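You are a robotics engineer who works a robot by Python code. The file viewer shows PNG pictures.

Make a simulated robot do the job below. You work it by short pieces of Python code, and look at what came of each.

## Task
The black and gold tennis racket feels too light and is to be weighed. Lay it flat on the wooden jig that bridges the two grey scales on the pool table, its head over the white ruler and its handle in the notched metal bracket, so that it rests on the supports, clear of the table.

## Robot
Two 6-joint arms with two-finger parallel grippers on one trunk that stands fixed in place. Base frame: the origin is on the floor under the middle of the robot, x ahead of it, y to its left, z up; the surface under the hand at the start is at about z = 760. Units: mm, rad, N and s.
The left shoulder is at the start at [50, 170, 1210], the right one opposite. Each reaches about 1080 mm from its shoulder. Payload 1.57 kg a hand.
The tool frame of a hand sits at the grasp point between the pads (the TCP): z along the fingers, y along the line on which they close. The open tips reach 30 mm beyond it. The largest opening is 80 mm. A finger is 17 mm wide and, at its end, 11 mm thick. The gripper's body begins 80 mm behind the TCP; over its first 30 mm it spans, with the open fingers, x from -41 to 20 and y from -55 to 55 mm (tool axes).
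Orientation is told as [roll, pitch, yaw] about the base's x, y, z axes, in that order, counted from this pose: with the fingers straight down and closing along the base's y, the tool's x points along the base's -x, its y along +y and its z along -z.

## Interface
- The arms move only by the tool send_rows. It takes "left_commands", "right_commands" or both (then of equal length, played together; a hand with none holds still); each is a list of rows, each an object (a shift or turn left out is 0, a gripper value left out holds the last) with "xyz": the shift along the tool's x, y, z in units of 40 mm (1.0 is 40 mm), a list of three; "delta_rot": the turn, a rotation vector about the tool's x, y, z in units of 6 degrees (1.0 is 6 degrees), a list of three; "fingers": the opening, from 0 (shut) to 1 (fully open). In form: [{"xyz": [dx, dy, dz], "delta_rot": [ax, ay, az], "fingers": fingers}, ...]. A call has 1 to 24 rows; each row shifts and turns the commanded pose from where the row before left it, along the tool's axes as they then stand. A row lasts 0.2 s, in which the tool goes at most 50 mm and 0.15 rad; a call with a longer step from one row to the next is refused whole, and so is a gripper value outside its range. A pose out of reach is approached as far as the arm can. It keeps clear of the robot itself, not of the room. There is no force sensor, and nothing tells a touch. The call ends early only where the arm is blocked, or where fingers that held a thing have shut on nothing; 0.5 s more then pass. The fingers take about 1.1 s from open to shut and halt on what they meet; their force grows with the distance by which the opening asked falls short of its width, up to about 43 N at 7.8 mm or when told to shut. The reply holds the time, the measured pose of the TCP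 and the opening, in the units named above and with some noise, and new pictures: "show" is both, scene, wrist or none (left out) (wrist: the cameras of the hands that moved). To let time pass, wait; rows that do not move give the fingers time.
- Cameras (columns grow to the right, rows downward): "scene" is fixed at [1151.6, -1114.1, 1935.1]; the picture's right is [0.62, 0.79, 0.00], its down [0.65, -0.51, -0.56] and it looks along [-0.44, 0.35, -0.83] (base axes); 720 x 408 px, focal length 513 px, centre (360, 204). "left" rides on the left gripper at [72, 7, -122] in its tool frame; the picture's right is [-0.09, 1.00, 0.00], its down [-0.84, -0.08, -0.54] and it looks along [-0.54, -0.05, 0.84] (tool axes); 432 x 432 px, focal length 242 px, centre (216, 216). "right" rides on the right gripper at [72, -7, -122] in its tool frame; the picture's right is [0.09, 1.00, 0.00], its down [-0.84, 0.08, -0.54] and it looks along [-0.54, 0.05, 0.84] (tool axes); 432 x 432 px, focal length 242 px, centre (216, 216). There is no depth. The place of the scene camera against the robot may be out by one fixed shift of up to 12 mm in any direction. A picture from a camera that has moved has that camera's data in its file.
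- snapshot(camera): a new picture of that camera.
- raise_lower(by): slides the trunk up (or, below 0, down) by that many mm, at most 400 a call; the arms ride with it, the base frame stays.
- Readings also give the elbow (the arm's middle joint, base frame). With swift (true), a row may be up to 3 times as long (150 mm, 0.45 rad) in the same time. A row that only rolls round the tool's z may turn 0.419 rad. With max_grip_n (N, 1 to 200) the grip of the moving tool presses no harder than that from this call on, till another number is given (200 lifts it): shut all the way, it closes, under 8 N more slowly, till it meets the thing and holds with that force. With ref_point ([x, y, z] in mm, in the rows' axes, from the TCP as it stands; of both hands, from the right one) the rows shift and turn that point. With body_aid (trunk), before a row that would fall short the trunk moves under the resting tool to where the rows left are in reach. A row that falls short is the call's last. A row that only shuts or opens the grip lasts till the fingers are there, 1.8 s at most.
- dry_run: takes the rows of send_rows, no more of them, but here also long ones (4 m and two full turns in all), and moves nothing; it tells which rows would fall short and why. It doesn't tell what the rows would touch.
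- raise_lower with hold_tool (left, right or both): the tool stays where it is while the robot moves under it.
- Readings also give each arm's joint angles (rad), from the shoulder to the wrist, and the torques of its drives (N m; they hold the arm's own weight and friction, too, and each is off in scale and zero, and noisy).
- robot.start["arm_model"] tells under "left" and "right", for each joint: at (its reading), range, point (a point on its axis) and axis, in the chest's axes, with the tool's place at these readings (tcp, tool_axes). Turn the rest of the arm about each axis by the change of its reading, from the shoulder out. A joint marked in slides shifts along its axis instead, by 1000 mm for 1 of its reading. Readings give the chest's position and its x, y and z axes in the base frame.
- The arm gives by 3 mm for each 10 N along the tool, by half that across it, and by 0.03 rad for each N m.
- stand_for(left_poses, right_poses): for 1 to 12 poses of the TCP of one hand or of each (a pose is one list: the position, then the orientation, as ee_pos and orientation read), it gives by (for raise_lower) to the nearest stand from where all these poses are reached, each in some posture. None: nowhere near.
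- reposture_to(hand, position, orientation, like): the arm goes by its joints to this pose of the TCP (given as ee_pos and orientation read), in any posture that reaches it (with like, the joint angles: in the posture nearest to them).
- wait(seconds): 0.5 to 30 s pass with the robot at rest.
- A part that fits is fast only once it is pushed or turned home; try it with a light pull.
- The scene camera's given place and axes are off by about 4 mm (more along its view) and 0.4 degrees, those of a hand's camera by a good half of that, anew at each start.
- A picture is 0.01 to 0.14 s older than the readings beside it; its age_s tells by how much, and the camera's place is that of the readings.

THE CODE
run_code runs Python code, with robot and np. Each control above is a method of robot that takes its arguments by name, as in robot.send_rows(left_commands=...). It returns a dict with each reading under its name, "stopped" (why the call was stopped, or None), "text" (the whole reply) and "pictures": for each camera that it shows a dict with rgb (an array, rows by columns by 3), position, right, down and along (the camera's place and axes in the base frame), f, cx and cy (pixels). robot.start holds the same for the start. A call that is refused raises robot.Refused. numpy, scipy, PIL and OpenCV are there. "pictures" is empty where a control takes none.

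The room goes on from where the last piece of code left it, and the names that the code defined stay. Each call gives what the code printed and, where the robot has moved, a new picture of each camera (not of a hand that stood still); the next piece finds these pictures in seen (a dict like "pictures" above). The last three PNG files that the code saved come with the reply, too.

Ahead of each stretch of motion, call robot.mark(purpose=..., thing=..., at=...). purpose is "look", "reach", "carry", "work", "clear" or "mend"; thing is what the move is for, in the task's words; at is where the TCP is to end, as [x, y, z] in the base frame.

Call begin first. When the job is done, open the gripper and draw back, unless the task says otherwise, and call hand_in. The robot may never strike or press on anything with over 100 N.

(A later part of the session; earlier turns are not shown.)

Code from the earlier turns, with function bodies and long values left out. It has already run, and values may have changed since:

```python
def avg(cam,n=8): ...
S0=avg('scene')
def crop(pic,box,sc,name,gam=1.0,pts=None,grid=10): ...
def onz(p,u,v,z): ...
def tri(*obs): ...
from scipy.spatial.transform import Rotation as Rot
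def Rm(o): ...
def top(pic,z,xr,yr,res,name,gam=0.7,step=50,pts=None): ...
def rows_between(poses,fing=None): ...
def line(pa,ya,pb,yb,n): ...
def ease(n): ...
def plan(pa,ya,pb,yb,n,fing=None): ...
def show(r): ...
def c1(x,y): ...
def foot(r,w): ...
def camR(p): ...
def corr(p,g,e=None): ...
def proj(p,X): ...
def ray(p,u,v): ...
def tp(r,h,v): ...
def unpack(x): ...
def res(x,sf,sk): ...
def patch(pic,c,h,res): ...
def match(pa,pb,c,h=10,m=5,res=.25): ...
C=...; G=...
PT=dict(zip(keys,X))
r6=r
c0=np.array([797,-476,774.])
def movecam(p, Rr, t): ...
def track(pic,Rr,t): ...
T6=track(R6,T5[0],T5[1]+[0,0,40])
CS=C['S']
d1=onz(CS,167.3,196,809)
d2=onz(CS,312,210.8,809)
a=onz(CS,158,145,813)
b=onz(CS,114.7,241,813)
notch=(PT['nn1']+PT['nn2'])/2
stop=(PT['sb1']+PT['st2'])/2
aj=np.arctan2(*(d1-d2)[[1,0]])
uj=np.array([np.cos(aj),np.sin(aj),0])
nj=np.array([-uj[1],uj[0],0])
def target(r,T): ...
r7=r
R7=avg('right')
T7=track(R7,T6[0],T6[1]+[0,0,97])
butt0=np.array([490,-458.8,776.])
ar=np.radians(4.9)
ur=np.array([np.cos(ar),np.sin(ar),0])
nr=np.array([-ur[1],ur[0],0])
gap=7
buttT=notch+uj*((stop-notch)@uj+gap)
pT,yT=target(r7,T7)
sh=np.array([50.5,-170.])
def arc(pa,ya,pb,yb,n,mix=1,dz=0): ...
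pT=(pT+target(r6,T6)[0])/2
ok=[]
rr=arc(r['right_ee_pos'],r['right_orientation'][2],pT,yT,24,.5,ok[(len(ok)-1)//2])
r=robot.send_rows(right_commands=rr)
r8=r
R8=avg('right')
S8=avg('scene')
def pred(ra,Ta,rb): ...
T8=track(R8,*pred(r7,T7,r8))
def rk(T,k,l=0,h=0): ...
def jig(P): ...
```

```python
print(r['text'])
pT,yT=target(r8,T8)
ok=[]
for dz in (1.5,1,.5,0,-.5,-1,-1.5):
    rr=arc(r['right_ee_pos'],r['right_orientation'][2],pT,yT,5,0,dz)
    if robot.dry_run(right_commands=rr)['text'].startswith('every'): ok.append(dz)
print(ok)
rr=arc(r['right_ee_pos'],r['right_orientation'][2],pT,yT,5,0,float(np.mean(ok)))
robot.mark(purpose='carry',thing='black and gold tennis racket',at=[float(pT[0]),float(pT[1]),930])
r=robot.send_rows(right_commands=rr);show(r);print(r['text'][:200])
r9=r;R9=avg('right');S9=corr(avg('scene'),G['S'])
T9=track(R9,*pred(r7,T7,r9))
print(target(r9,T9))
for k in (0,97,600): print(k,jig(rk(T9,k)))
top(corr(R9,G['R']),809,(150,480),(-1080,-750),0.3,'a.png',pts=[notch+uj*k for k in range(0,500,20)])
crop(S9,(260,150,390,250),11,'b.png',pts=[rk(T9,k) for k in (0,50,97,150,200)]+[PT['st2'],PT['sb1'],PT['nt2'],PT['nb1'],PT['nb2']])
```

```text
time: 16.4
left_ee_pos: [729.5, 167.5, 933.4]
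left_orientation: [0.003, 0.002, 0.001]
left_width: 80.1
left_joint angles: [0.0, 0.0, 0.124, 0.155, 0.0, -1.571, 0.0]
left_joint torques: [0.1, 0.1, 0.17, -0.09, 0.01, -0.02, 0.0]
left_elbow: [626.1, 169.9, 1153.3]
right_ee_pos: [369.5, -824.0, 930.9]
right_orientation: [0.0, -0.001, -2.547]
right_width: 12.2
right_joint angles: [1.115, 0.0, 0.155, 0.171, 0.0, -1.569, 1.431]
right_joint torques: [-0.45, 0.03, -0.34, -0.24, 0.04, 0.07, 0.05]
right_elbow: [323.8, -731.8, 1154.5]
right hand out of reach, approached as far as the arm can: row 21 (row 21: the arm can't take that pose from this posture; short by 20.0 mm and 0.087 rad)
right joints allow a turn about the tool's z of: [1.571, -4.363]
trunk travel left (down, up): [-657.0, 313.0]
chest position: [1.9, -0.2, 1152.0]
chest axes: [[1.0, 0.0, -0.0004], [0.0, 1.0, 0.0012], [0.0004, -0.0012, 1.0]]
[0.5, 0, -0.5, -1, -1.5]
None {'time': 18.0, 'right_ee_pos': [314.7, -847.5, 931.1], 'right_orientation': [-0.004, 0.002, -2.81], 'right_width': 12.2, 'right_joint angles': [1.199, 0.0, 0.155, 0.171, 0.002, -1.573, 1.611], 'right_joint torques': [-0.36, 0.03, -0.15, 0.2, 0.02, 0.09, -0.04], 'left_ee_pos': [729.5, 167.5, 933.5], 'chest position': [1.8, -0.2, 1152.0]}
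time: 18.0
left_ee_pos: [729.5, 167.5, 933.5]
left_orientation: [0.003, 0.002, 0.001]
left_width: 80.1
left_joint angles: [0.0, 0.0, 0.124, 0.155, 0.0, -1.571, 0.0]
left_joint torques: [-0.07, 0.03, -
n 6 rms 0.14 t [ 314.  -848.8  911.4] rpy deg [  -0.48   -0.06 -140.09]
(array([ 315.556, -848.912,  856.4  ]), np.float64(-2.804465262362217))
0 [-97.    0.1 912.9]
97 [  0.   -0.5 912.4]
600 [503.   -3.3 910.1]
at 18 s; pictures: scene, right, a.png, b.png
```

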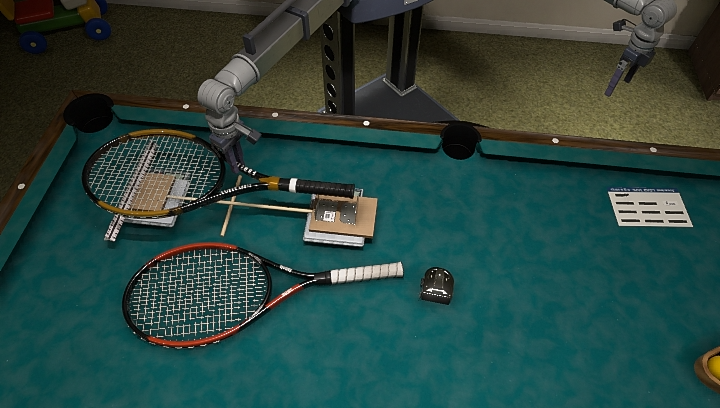

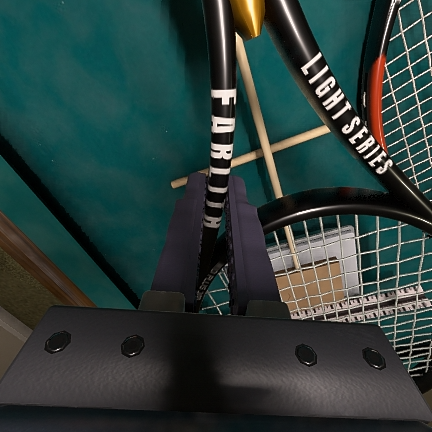

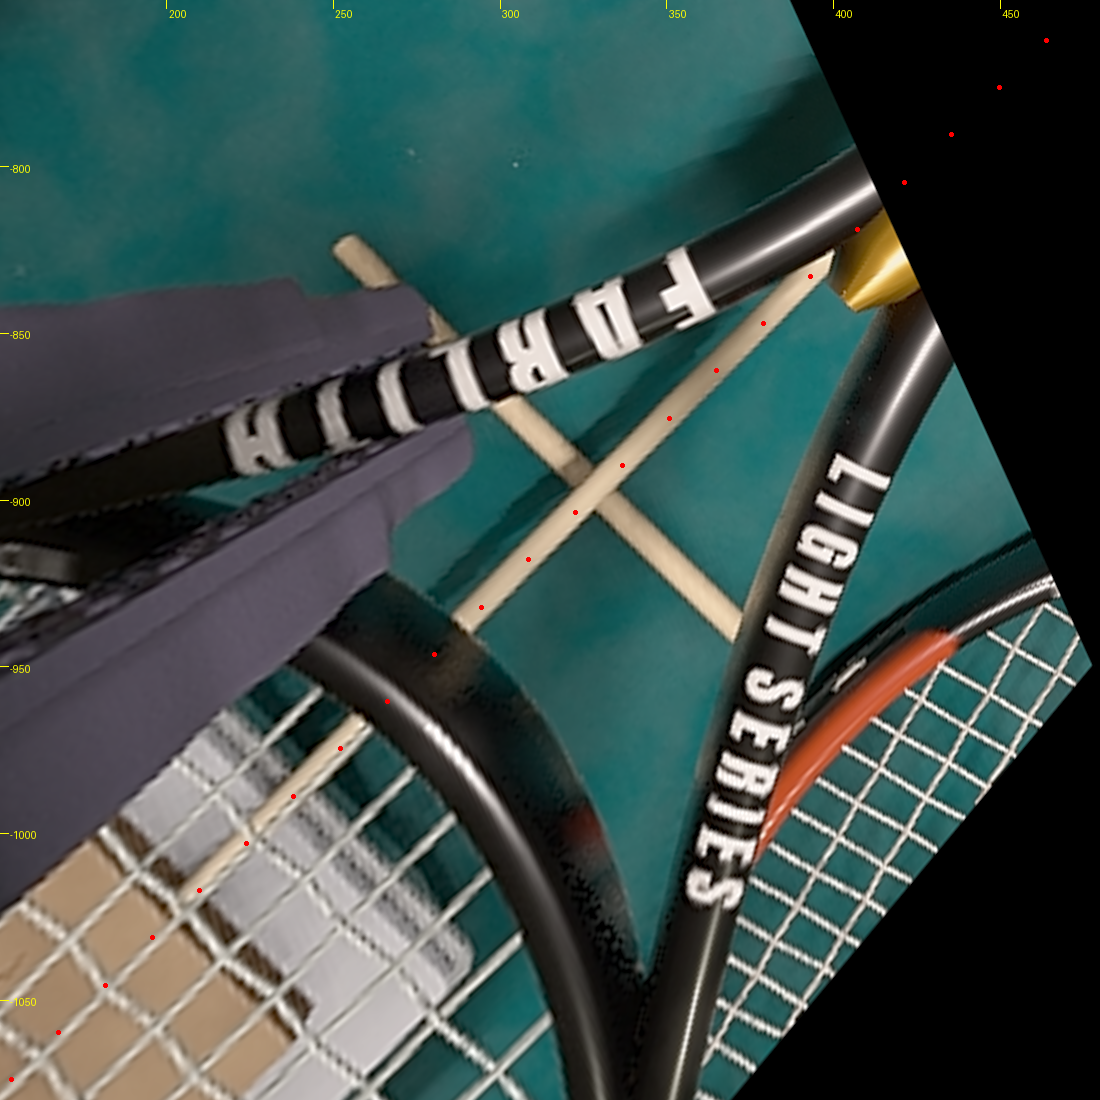

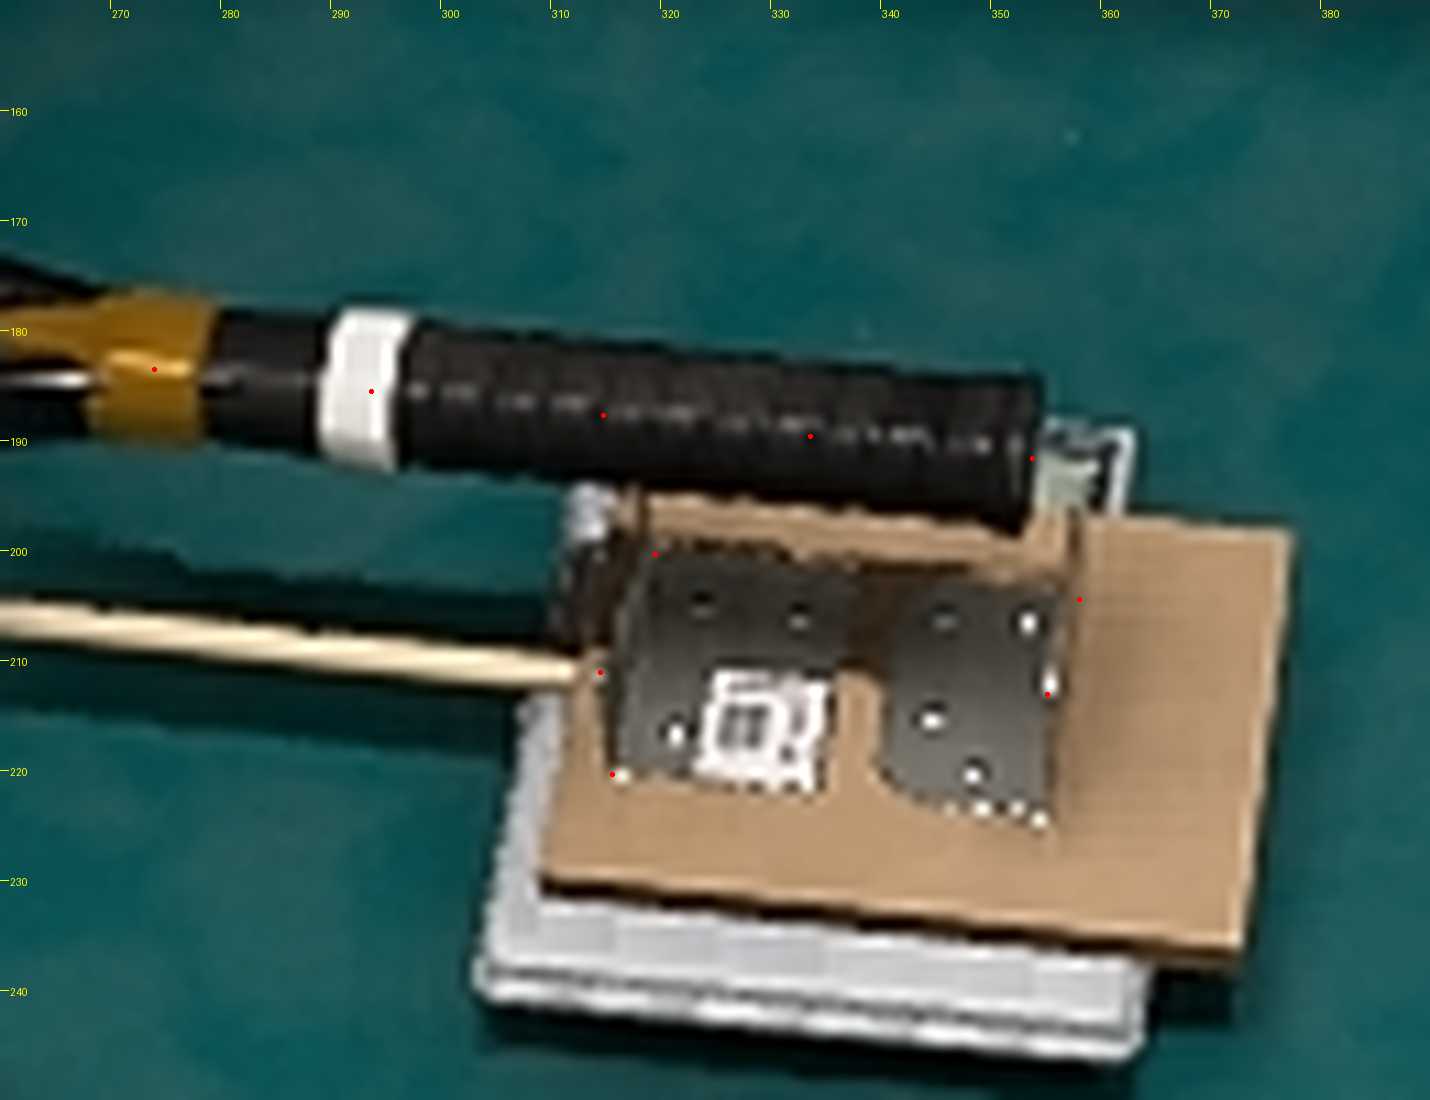

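```python
robot.mark(purpose='carry',thing='black and gold tennis racket',at=[315,-848,872])
r=robot.raise_lower(by=-42);show(r)
r10=r;R10=avg('right');S10=corr(avg('scene'),G['S'])
T10=track(R10,*pred(r7,T7,r10))
for k in (0,97,600): print(k,jig(rk(T10,k)))
crop(R9,(270,220,432,340),8,'a.png')
crop(S10,(260,160,390,260),11,'b.png',pts=[rk(T10,k) for k in (0,50,97,150,200)]+[PT['st2'],PT['nt2']])
crop(R10,(270,220,432,340),8,'c.png')
```

```text
None {'time': 19.1, 'right_ee_pos': [314.4, -847.0, 889.7], 'right_orientation': [-0.002, 0.002, -2.81], 'right_width': 12.2, 'right_joint angles': [1.199, 0.0, 0.155, 0.171, 0.002, -1.573, 1.609], 'right_joint torques': [-0.19, 0.03, 0.19, -0.27, -0.01, 0.14, 0.02], 'left_ee_pos': [728.9, 169.3, 889.9], 'chest position': [0.8, -0.9, 1109.0]}
n 8 rms 0.1 t [ 315.9 -849.6  870.3] rpy deg [  -0.44   -0.15 -140.02]
0 [-97.8   1.6 871.4]
97 [ -0.8   1.2 871.1]
600 [502.2  -1.  869.5]
at 19 s; pictures: scene, right, left, a.png, b.png, c.png
```

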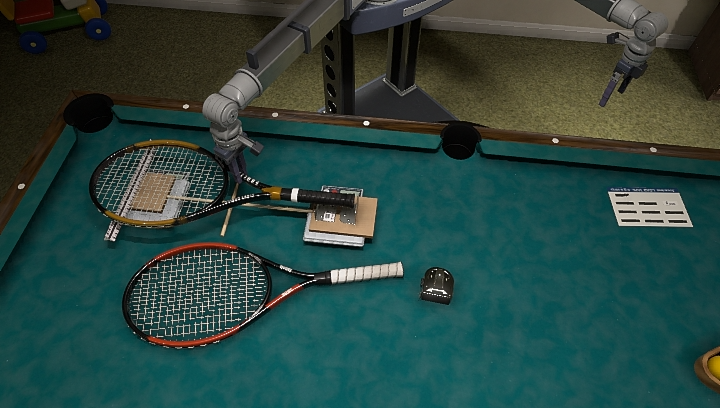

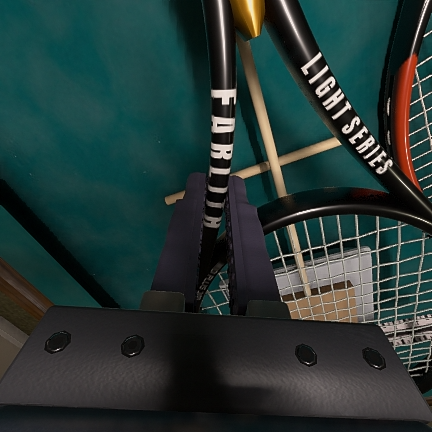

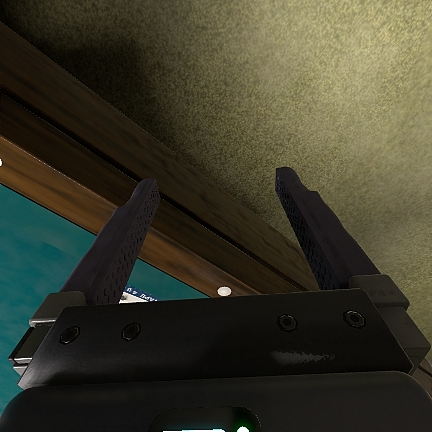

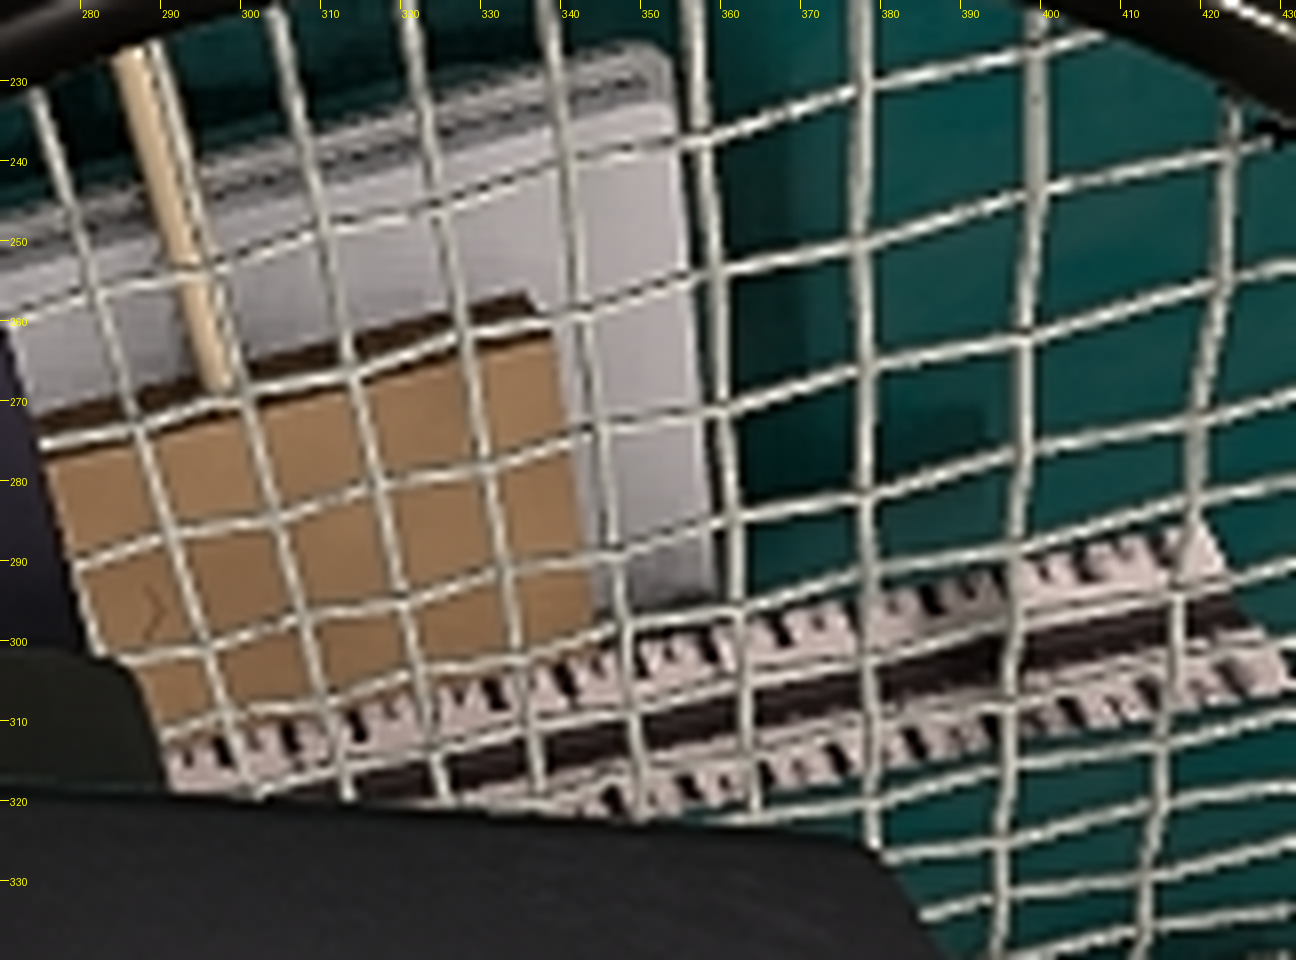

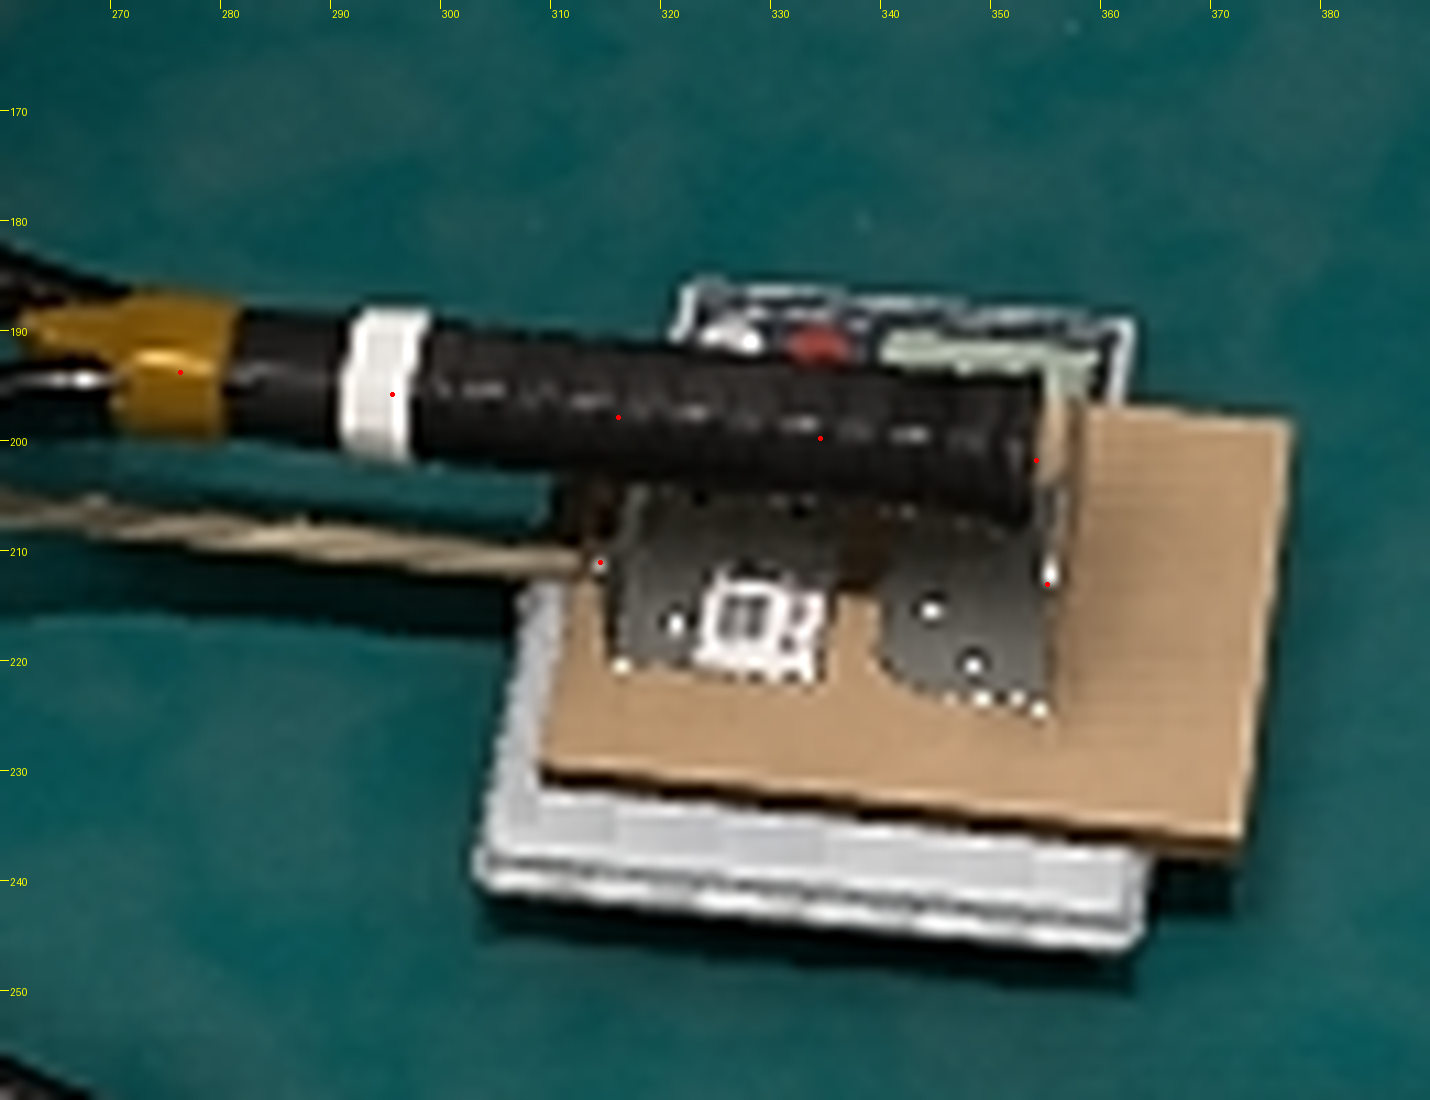

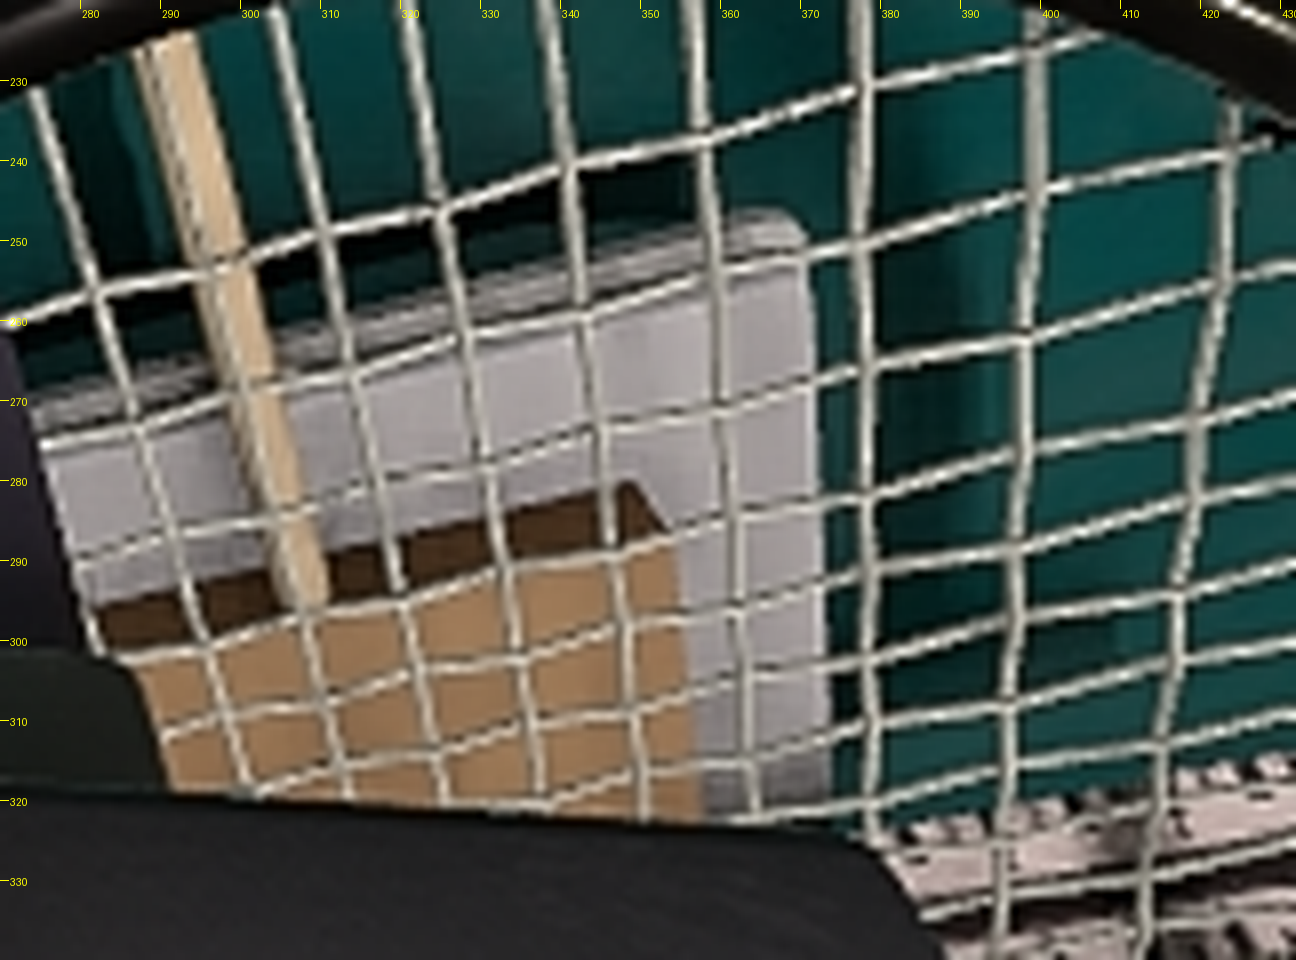

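```python
C9=corr(R9,G['R'])
for nm,a,b in(('ridge',(104.3,236.5),(431.7,305.8)),('foot',(114.7,241),(420,284.7)),('board',(161.3,211),(338.7,261.6))):
    X_,e=tri((CS,*a),(C9,*b));print(nm,X_,e,jig(X_))
f=onz(C9,420,284.7,812.7);print(jig(f))
for z in (835,838,841,844): print(z,jig(onz(C9,431.7,305.8,z)),jig(onz(CS,104.3,236.5,z)))
```

```text
ridge [  242.2 -1204.8   835. ] [0.8, 0.8] [510.1 155.3 835. ]
foot [  253.5 -1191.2   812.8] [0.1, 0.1] [492.5 153.7 812.8]
board [  240.9 -1058.3   812.1] [0.4, 0.4] [407.2  51.  812.1]
[492.8 153.8 812.7]
835 [511.3 155.4 835. ] [509.3 156.  835. ]
838 [506.1 152.9 838. ] [507.4 157.6 838. ]
841 [500.9 150.4 841. ] [505.4 159.1 841. ]
844 [495.7 147.9 844. ] [503.5 160.7 844. ]
at 19 s; pictures: none, as the robot has not moved
```

```python
robot.mark(purpose='carry',thing='black and gold tennis racket',at=[315,-848,870])
r=robot.raise_lower(by=-19);show(r)
r11=r;R11=avg('right');S11=corr(avg('scene'),G['S'])
T11=track(R11,*pred(r7,T7,r11))
for k in (0,97,600): print(k,jig(rk(T11,k)))
crop(S11,(80,120,260,260),8,'a.png')
crop(S11,(260,160,390,260),11,'b.png',pts=[rk(T11,k) for k in (0,50,97,150,200)]+[PT['st2'],PT['nt2']])
```

```text
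None {'time': 20.0, 'right_ee_pos': [313.9, -846.9, 871.1], 'right_orientation': [0.0, 0.002, -2.81], 'right_width': 12.2, 'right_joint angles': [1.199, 0.0, 0.155, 0.171, 0.0, -1.571, 1.609], 'right_joint torques': [-0.21, 0.03, -0.75, -0.7, 0.05, 0.0, 0.02], 'left_ee_pos': [728.5, 167.7, 870.2], 'chest position': [0.9, -0.2, 1088.8]}
n 9 rms 0.16 t [ 314.4 -850.1  849.5] rpy deg [  -0.34   -0.21 -140.07]
0 [-96.4   1.1 850.3]
97 [  0.6   0.6 850.1]
600 [503.6  -2.  849.2]
at 20 s; pictures: scene, right, left, a.png, b.png
```

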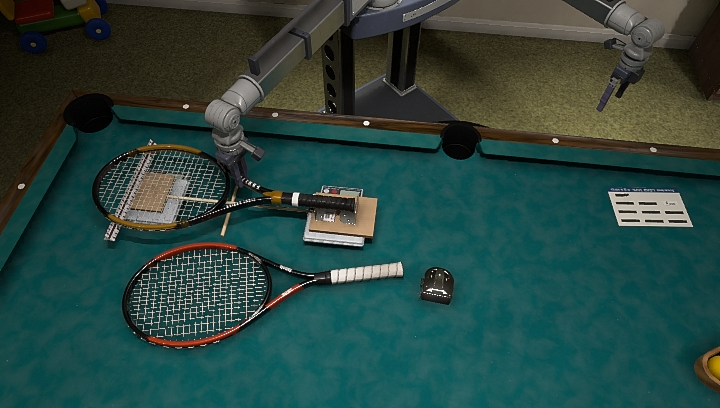

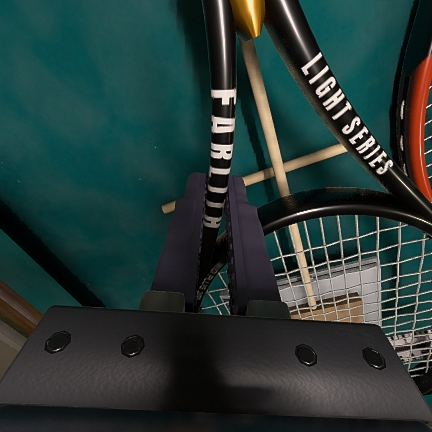

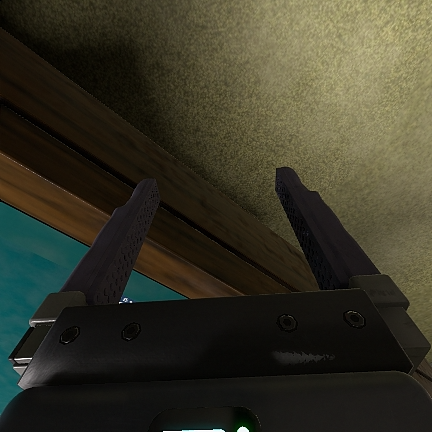

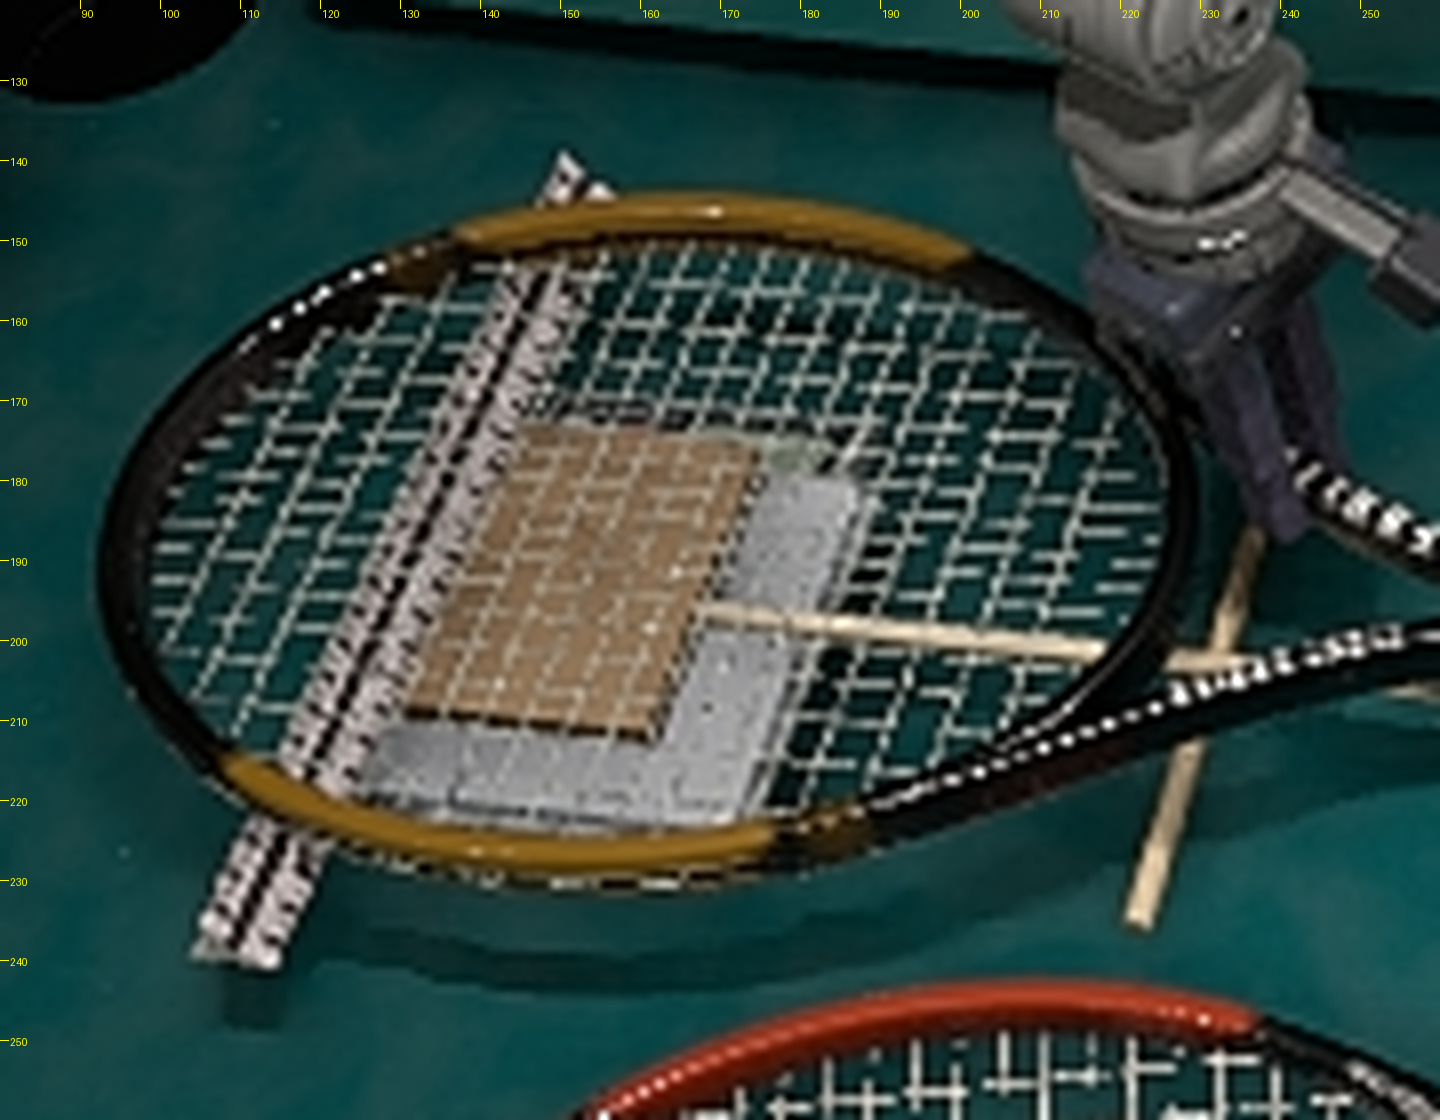

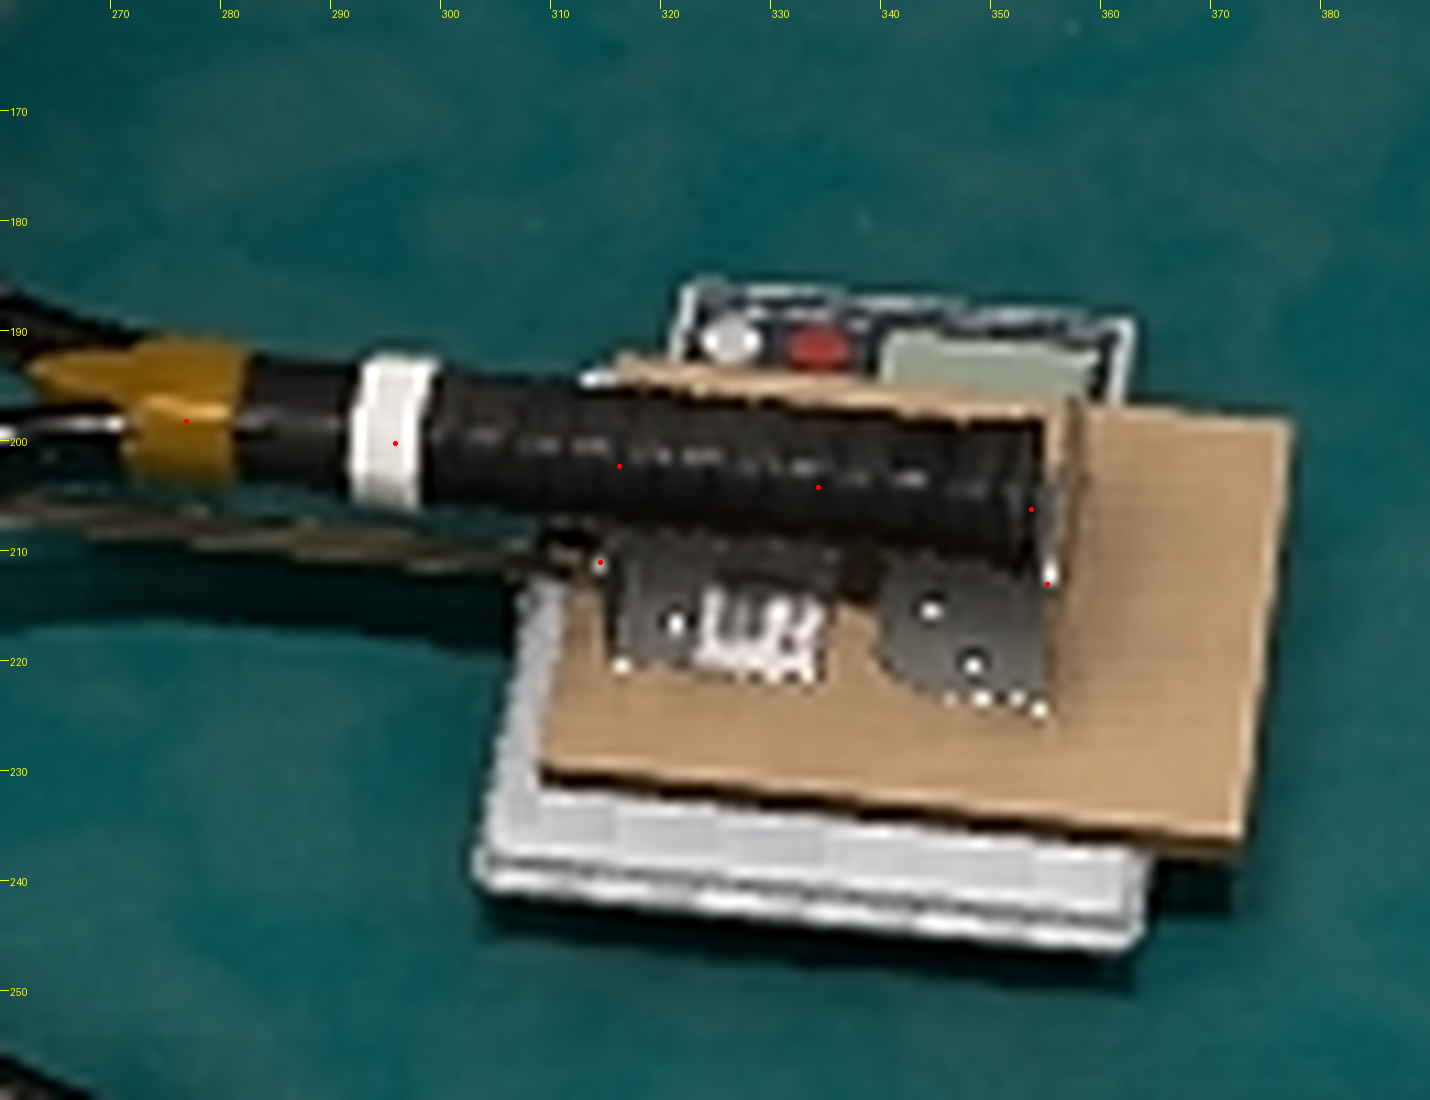

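```python
robot.mark(purpose='clear',thing='black and gold tennis racket',at=[314,-847,990])
r=robot.send_rows(right_commands=[{'fingers':0.34}]);show(r)
r12=r;R12=avg('right');S12=corr(avg('scene'),G['S'])
T12=track(R12,*T11)
for k in (0,97,600): print(k,jig(rk(T12,k)))
crop(R12,(0,0,432,432),3,'a.png',grid=50,gam=0.7)
crop(S12,(260,160,390,260),11,'b.png')
```

```text
None {'time': 21.0, 'right_ee_pos': [314.2, -847.2, 870.6], 'right_orientation': [-0.002, 0.002, -2.81], 'right_width': 27.4, 'right_joint angles': [1.199, 0.0, 0.155, 0.171, 0.0, -1.571, 1.611], 'right_joint torques': [-0.37, 0.03, 0.25, -0.18, 0.02, 0.04, 0.03], 'left_ee_pos': [728.5, 167.6, 869.7], 'chest position': [1.0, -0.2, 1088.3]}
n 9 rms 0.25 t [ 314.4 -850.   849.4] rpy deg [  -0.37   -0.14 -140.06]
0 [-96.5   1.1 850.6]
97 [  0.5   0.6 850.3]
600 [503.5  -1.9 848.7]
at 21 s; pictures: scene, right, a.png, b.png
```

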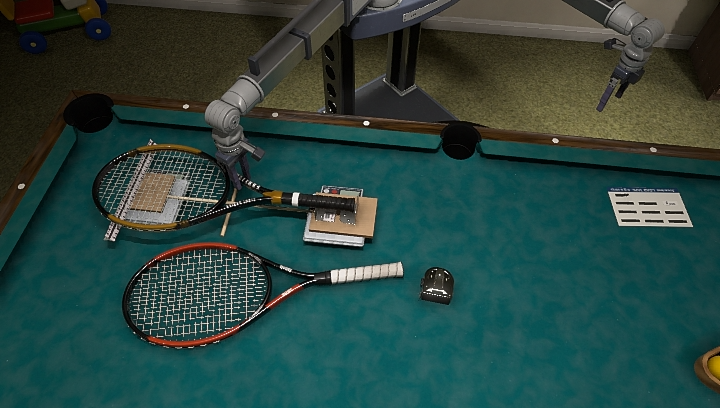

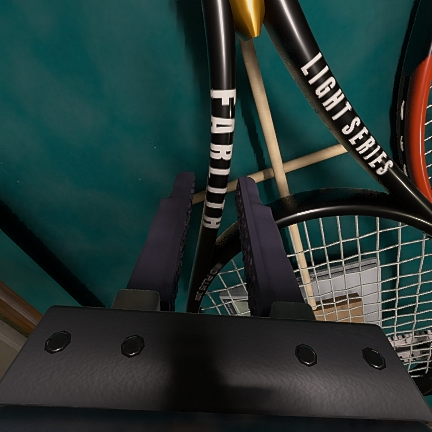

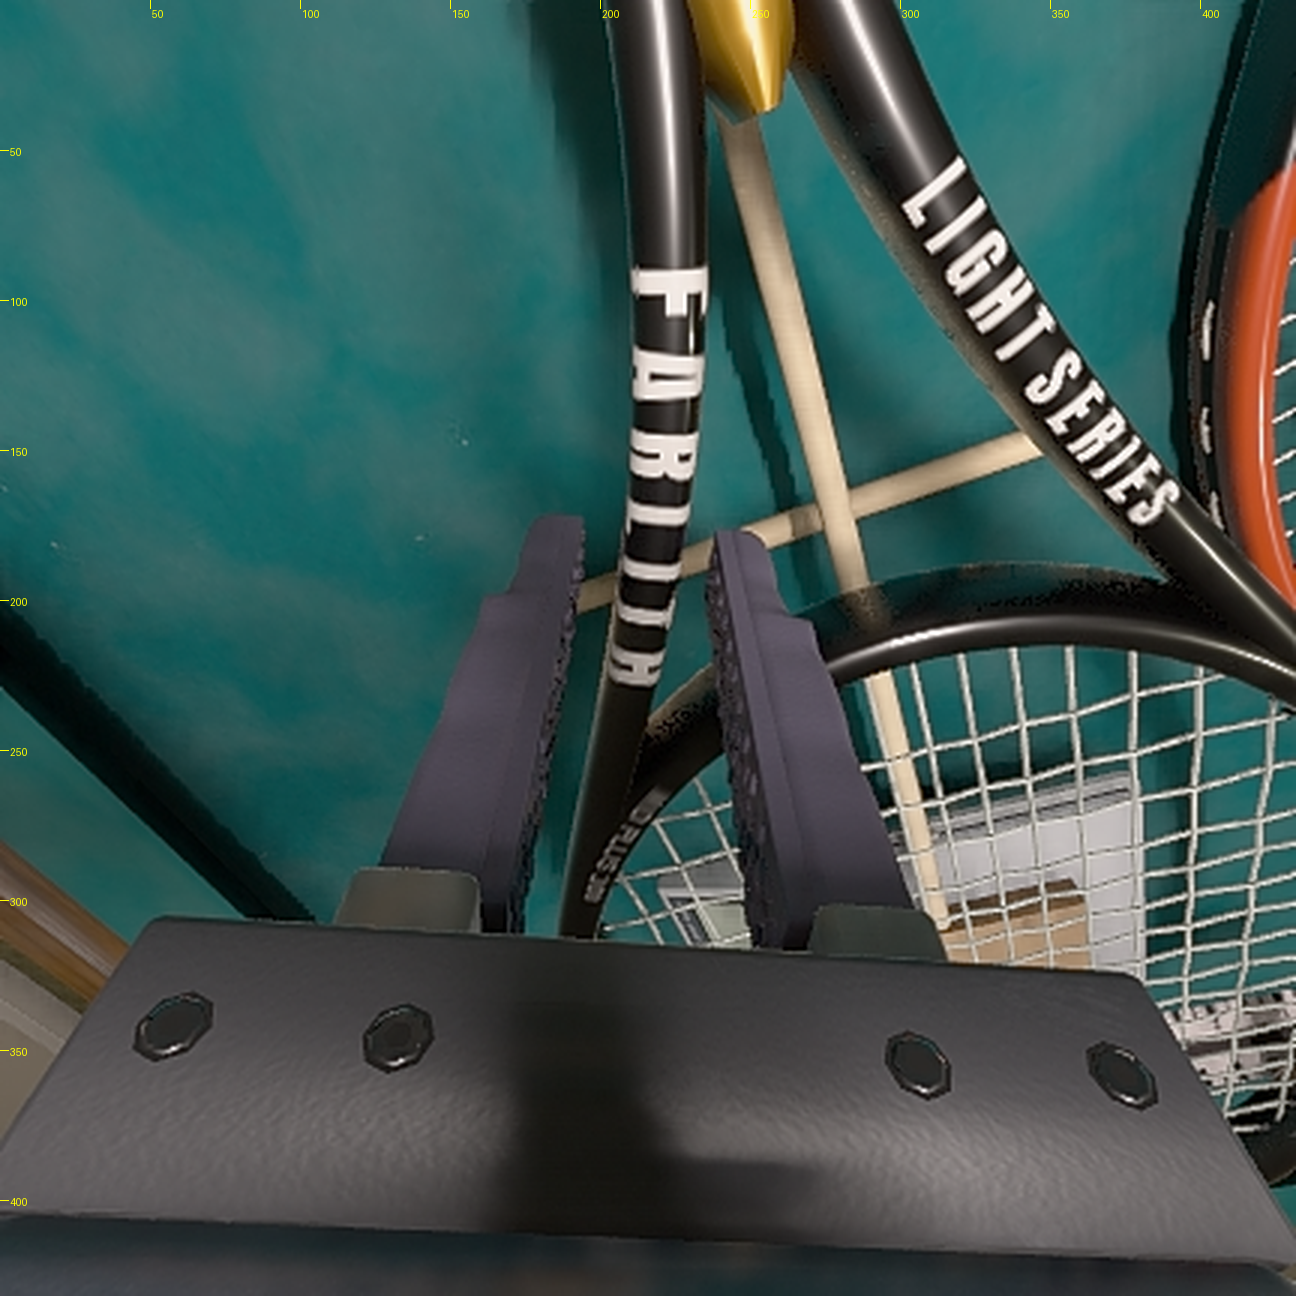

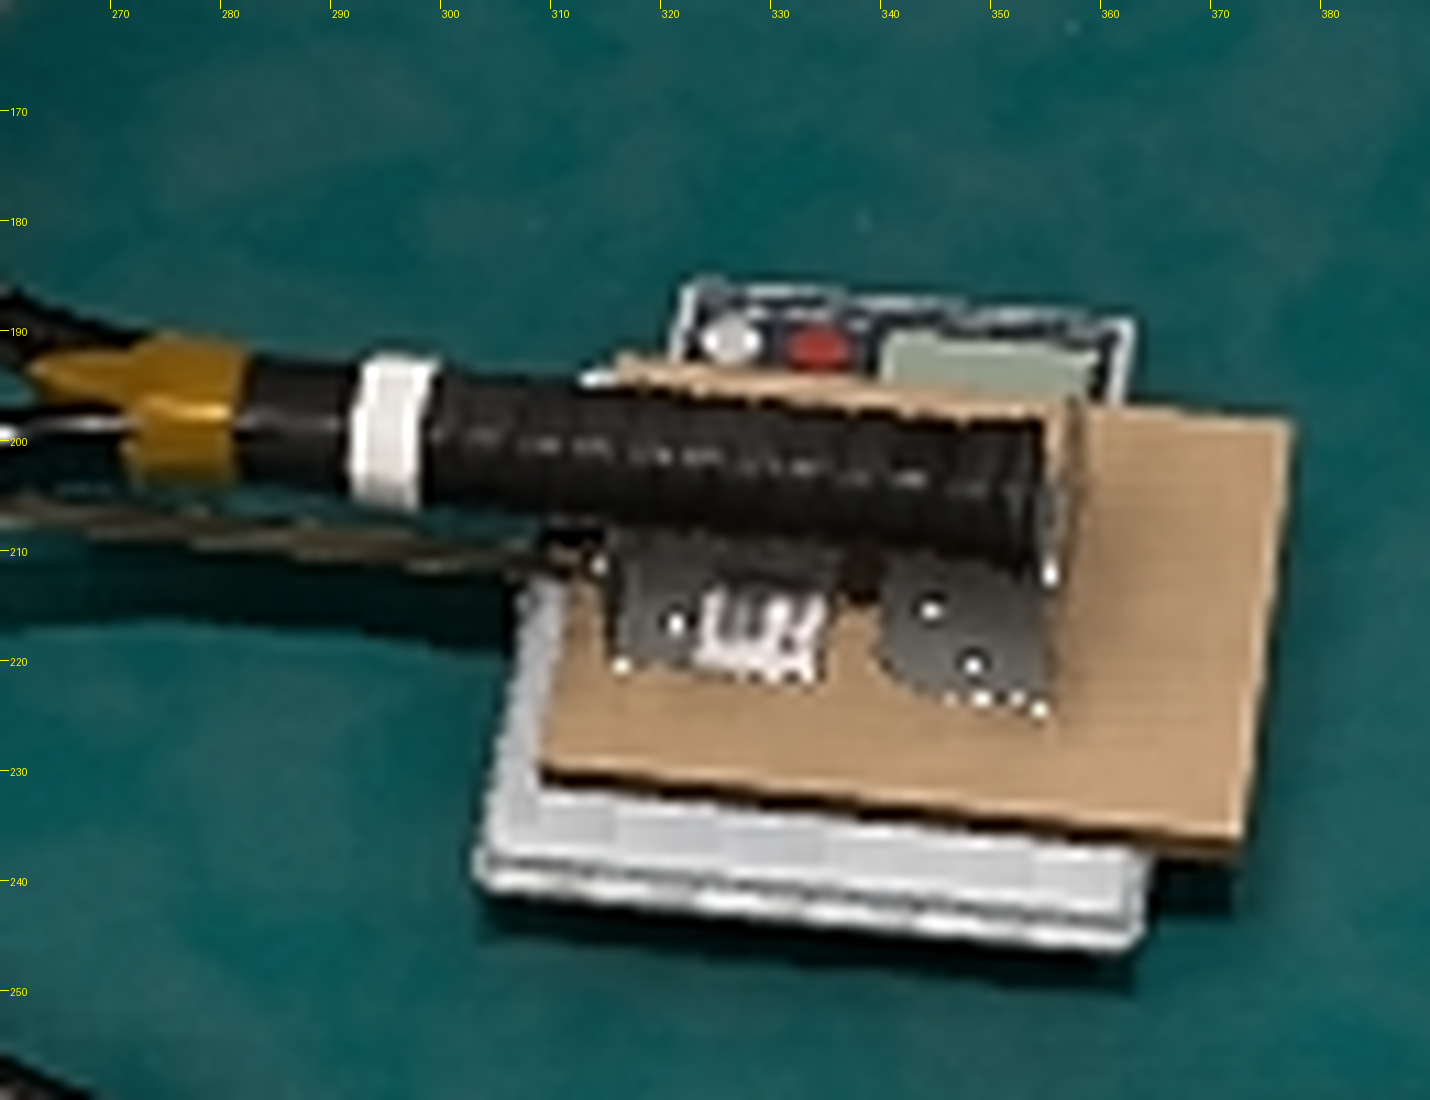

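```python
robot.mark(purpose='clear',thing='black and gold tennis racket',at=[405,-715,1010])
r=robot.raise_lower(by=140);show(r)
ok=[]
for dz in (2,1.5,1,.5,0,-.5,-1,-1.5,-2):
    rr=arc(r['right_ee_pos'],r['right_orientation'][2],[405,-715],-2.6,6,0,dz)
    if robot.dry_run(right_commands=rr)['text'].startswith('every'): ok.append(dz)
print(ok)
rr=arc(r['right_ee_pos'],r['right_orientation'][2],[405,-715],-2.6,6,0,float(np.mean(ok)))
for q in rr:q['fingers']=1.0
r=robot.send_rows(right_commands=rr);show(r)
R13=avg('right');S13=avg('scene')
crop(R13,(0,0,432,432),3,'a.png',grid=50,gam=0.7)
crop(S13,(70,100,480,370),4,'b.png',grid=50)
d=dict(S13);d['rgb']=np.clip(np.abs(S13['rgb']-S0['rgb'])*3,0,255);crop(d,(0,0,720,408),2,'c.png',grid=0)
```

```text
None {'time': 23.2, 'right_ee_pos': [313.7, -848.0, 1009.5], 'right_orientation': [-0.002, 0.0, -2.81], 'right_width': 27.4, 'right_joint angles': [1.201, 0.0, 0.155, 0.171, 0.0, -1.571, 1.609], 'right_joint torques': [-0.37, 0.04, -0.03, 0.0, 0.01, -0.01, 0.06], 'left_ee_pos': [730.8, 168.9, 1010.3], 'chest position': [0.3, -1.1, 1231.1]}
[2, 1.5, 1, 0.5, 0, -0.5, -1]
None {'time': 24.9, 'right_ee_pos': [403.6, -714.1, 1009.8], 'right_orientation': [0.001, 0.0, -2.599], 'right_width': 79.9, 'right_joint angles': [0.997, 0.0, 0.117, 0.131, 0.002, -1.569, 1.604], 'right_joint torques': [-0.51, 0.03, 0.16, 0.24, -0.03, 0.01, 0.03], 'left_ee_pos': [730.8, 169.1, 1010.3], 'chest position': [0.3, -0.9, 1231.2]}
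at 25 s; pictures: scene, right, left, a.png, b.png, c.png
```

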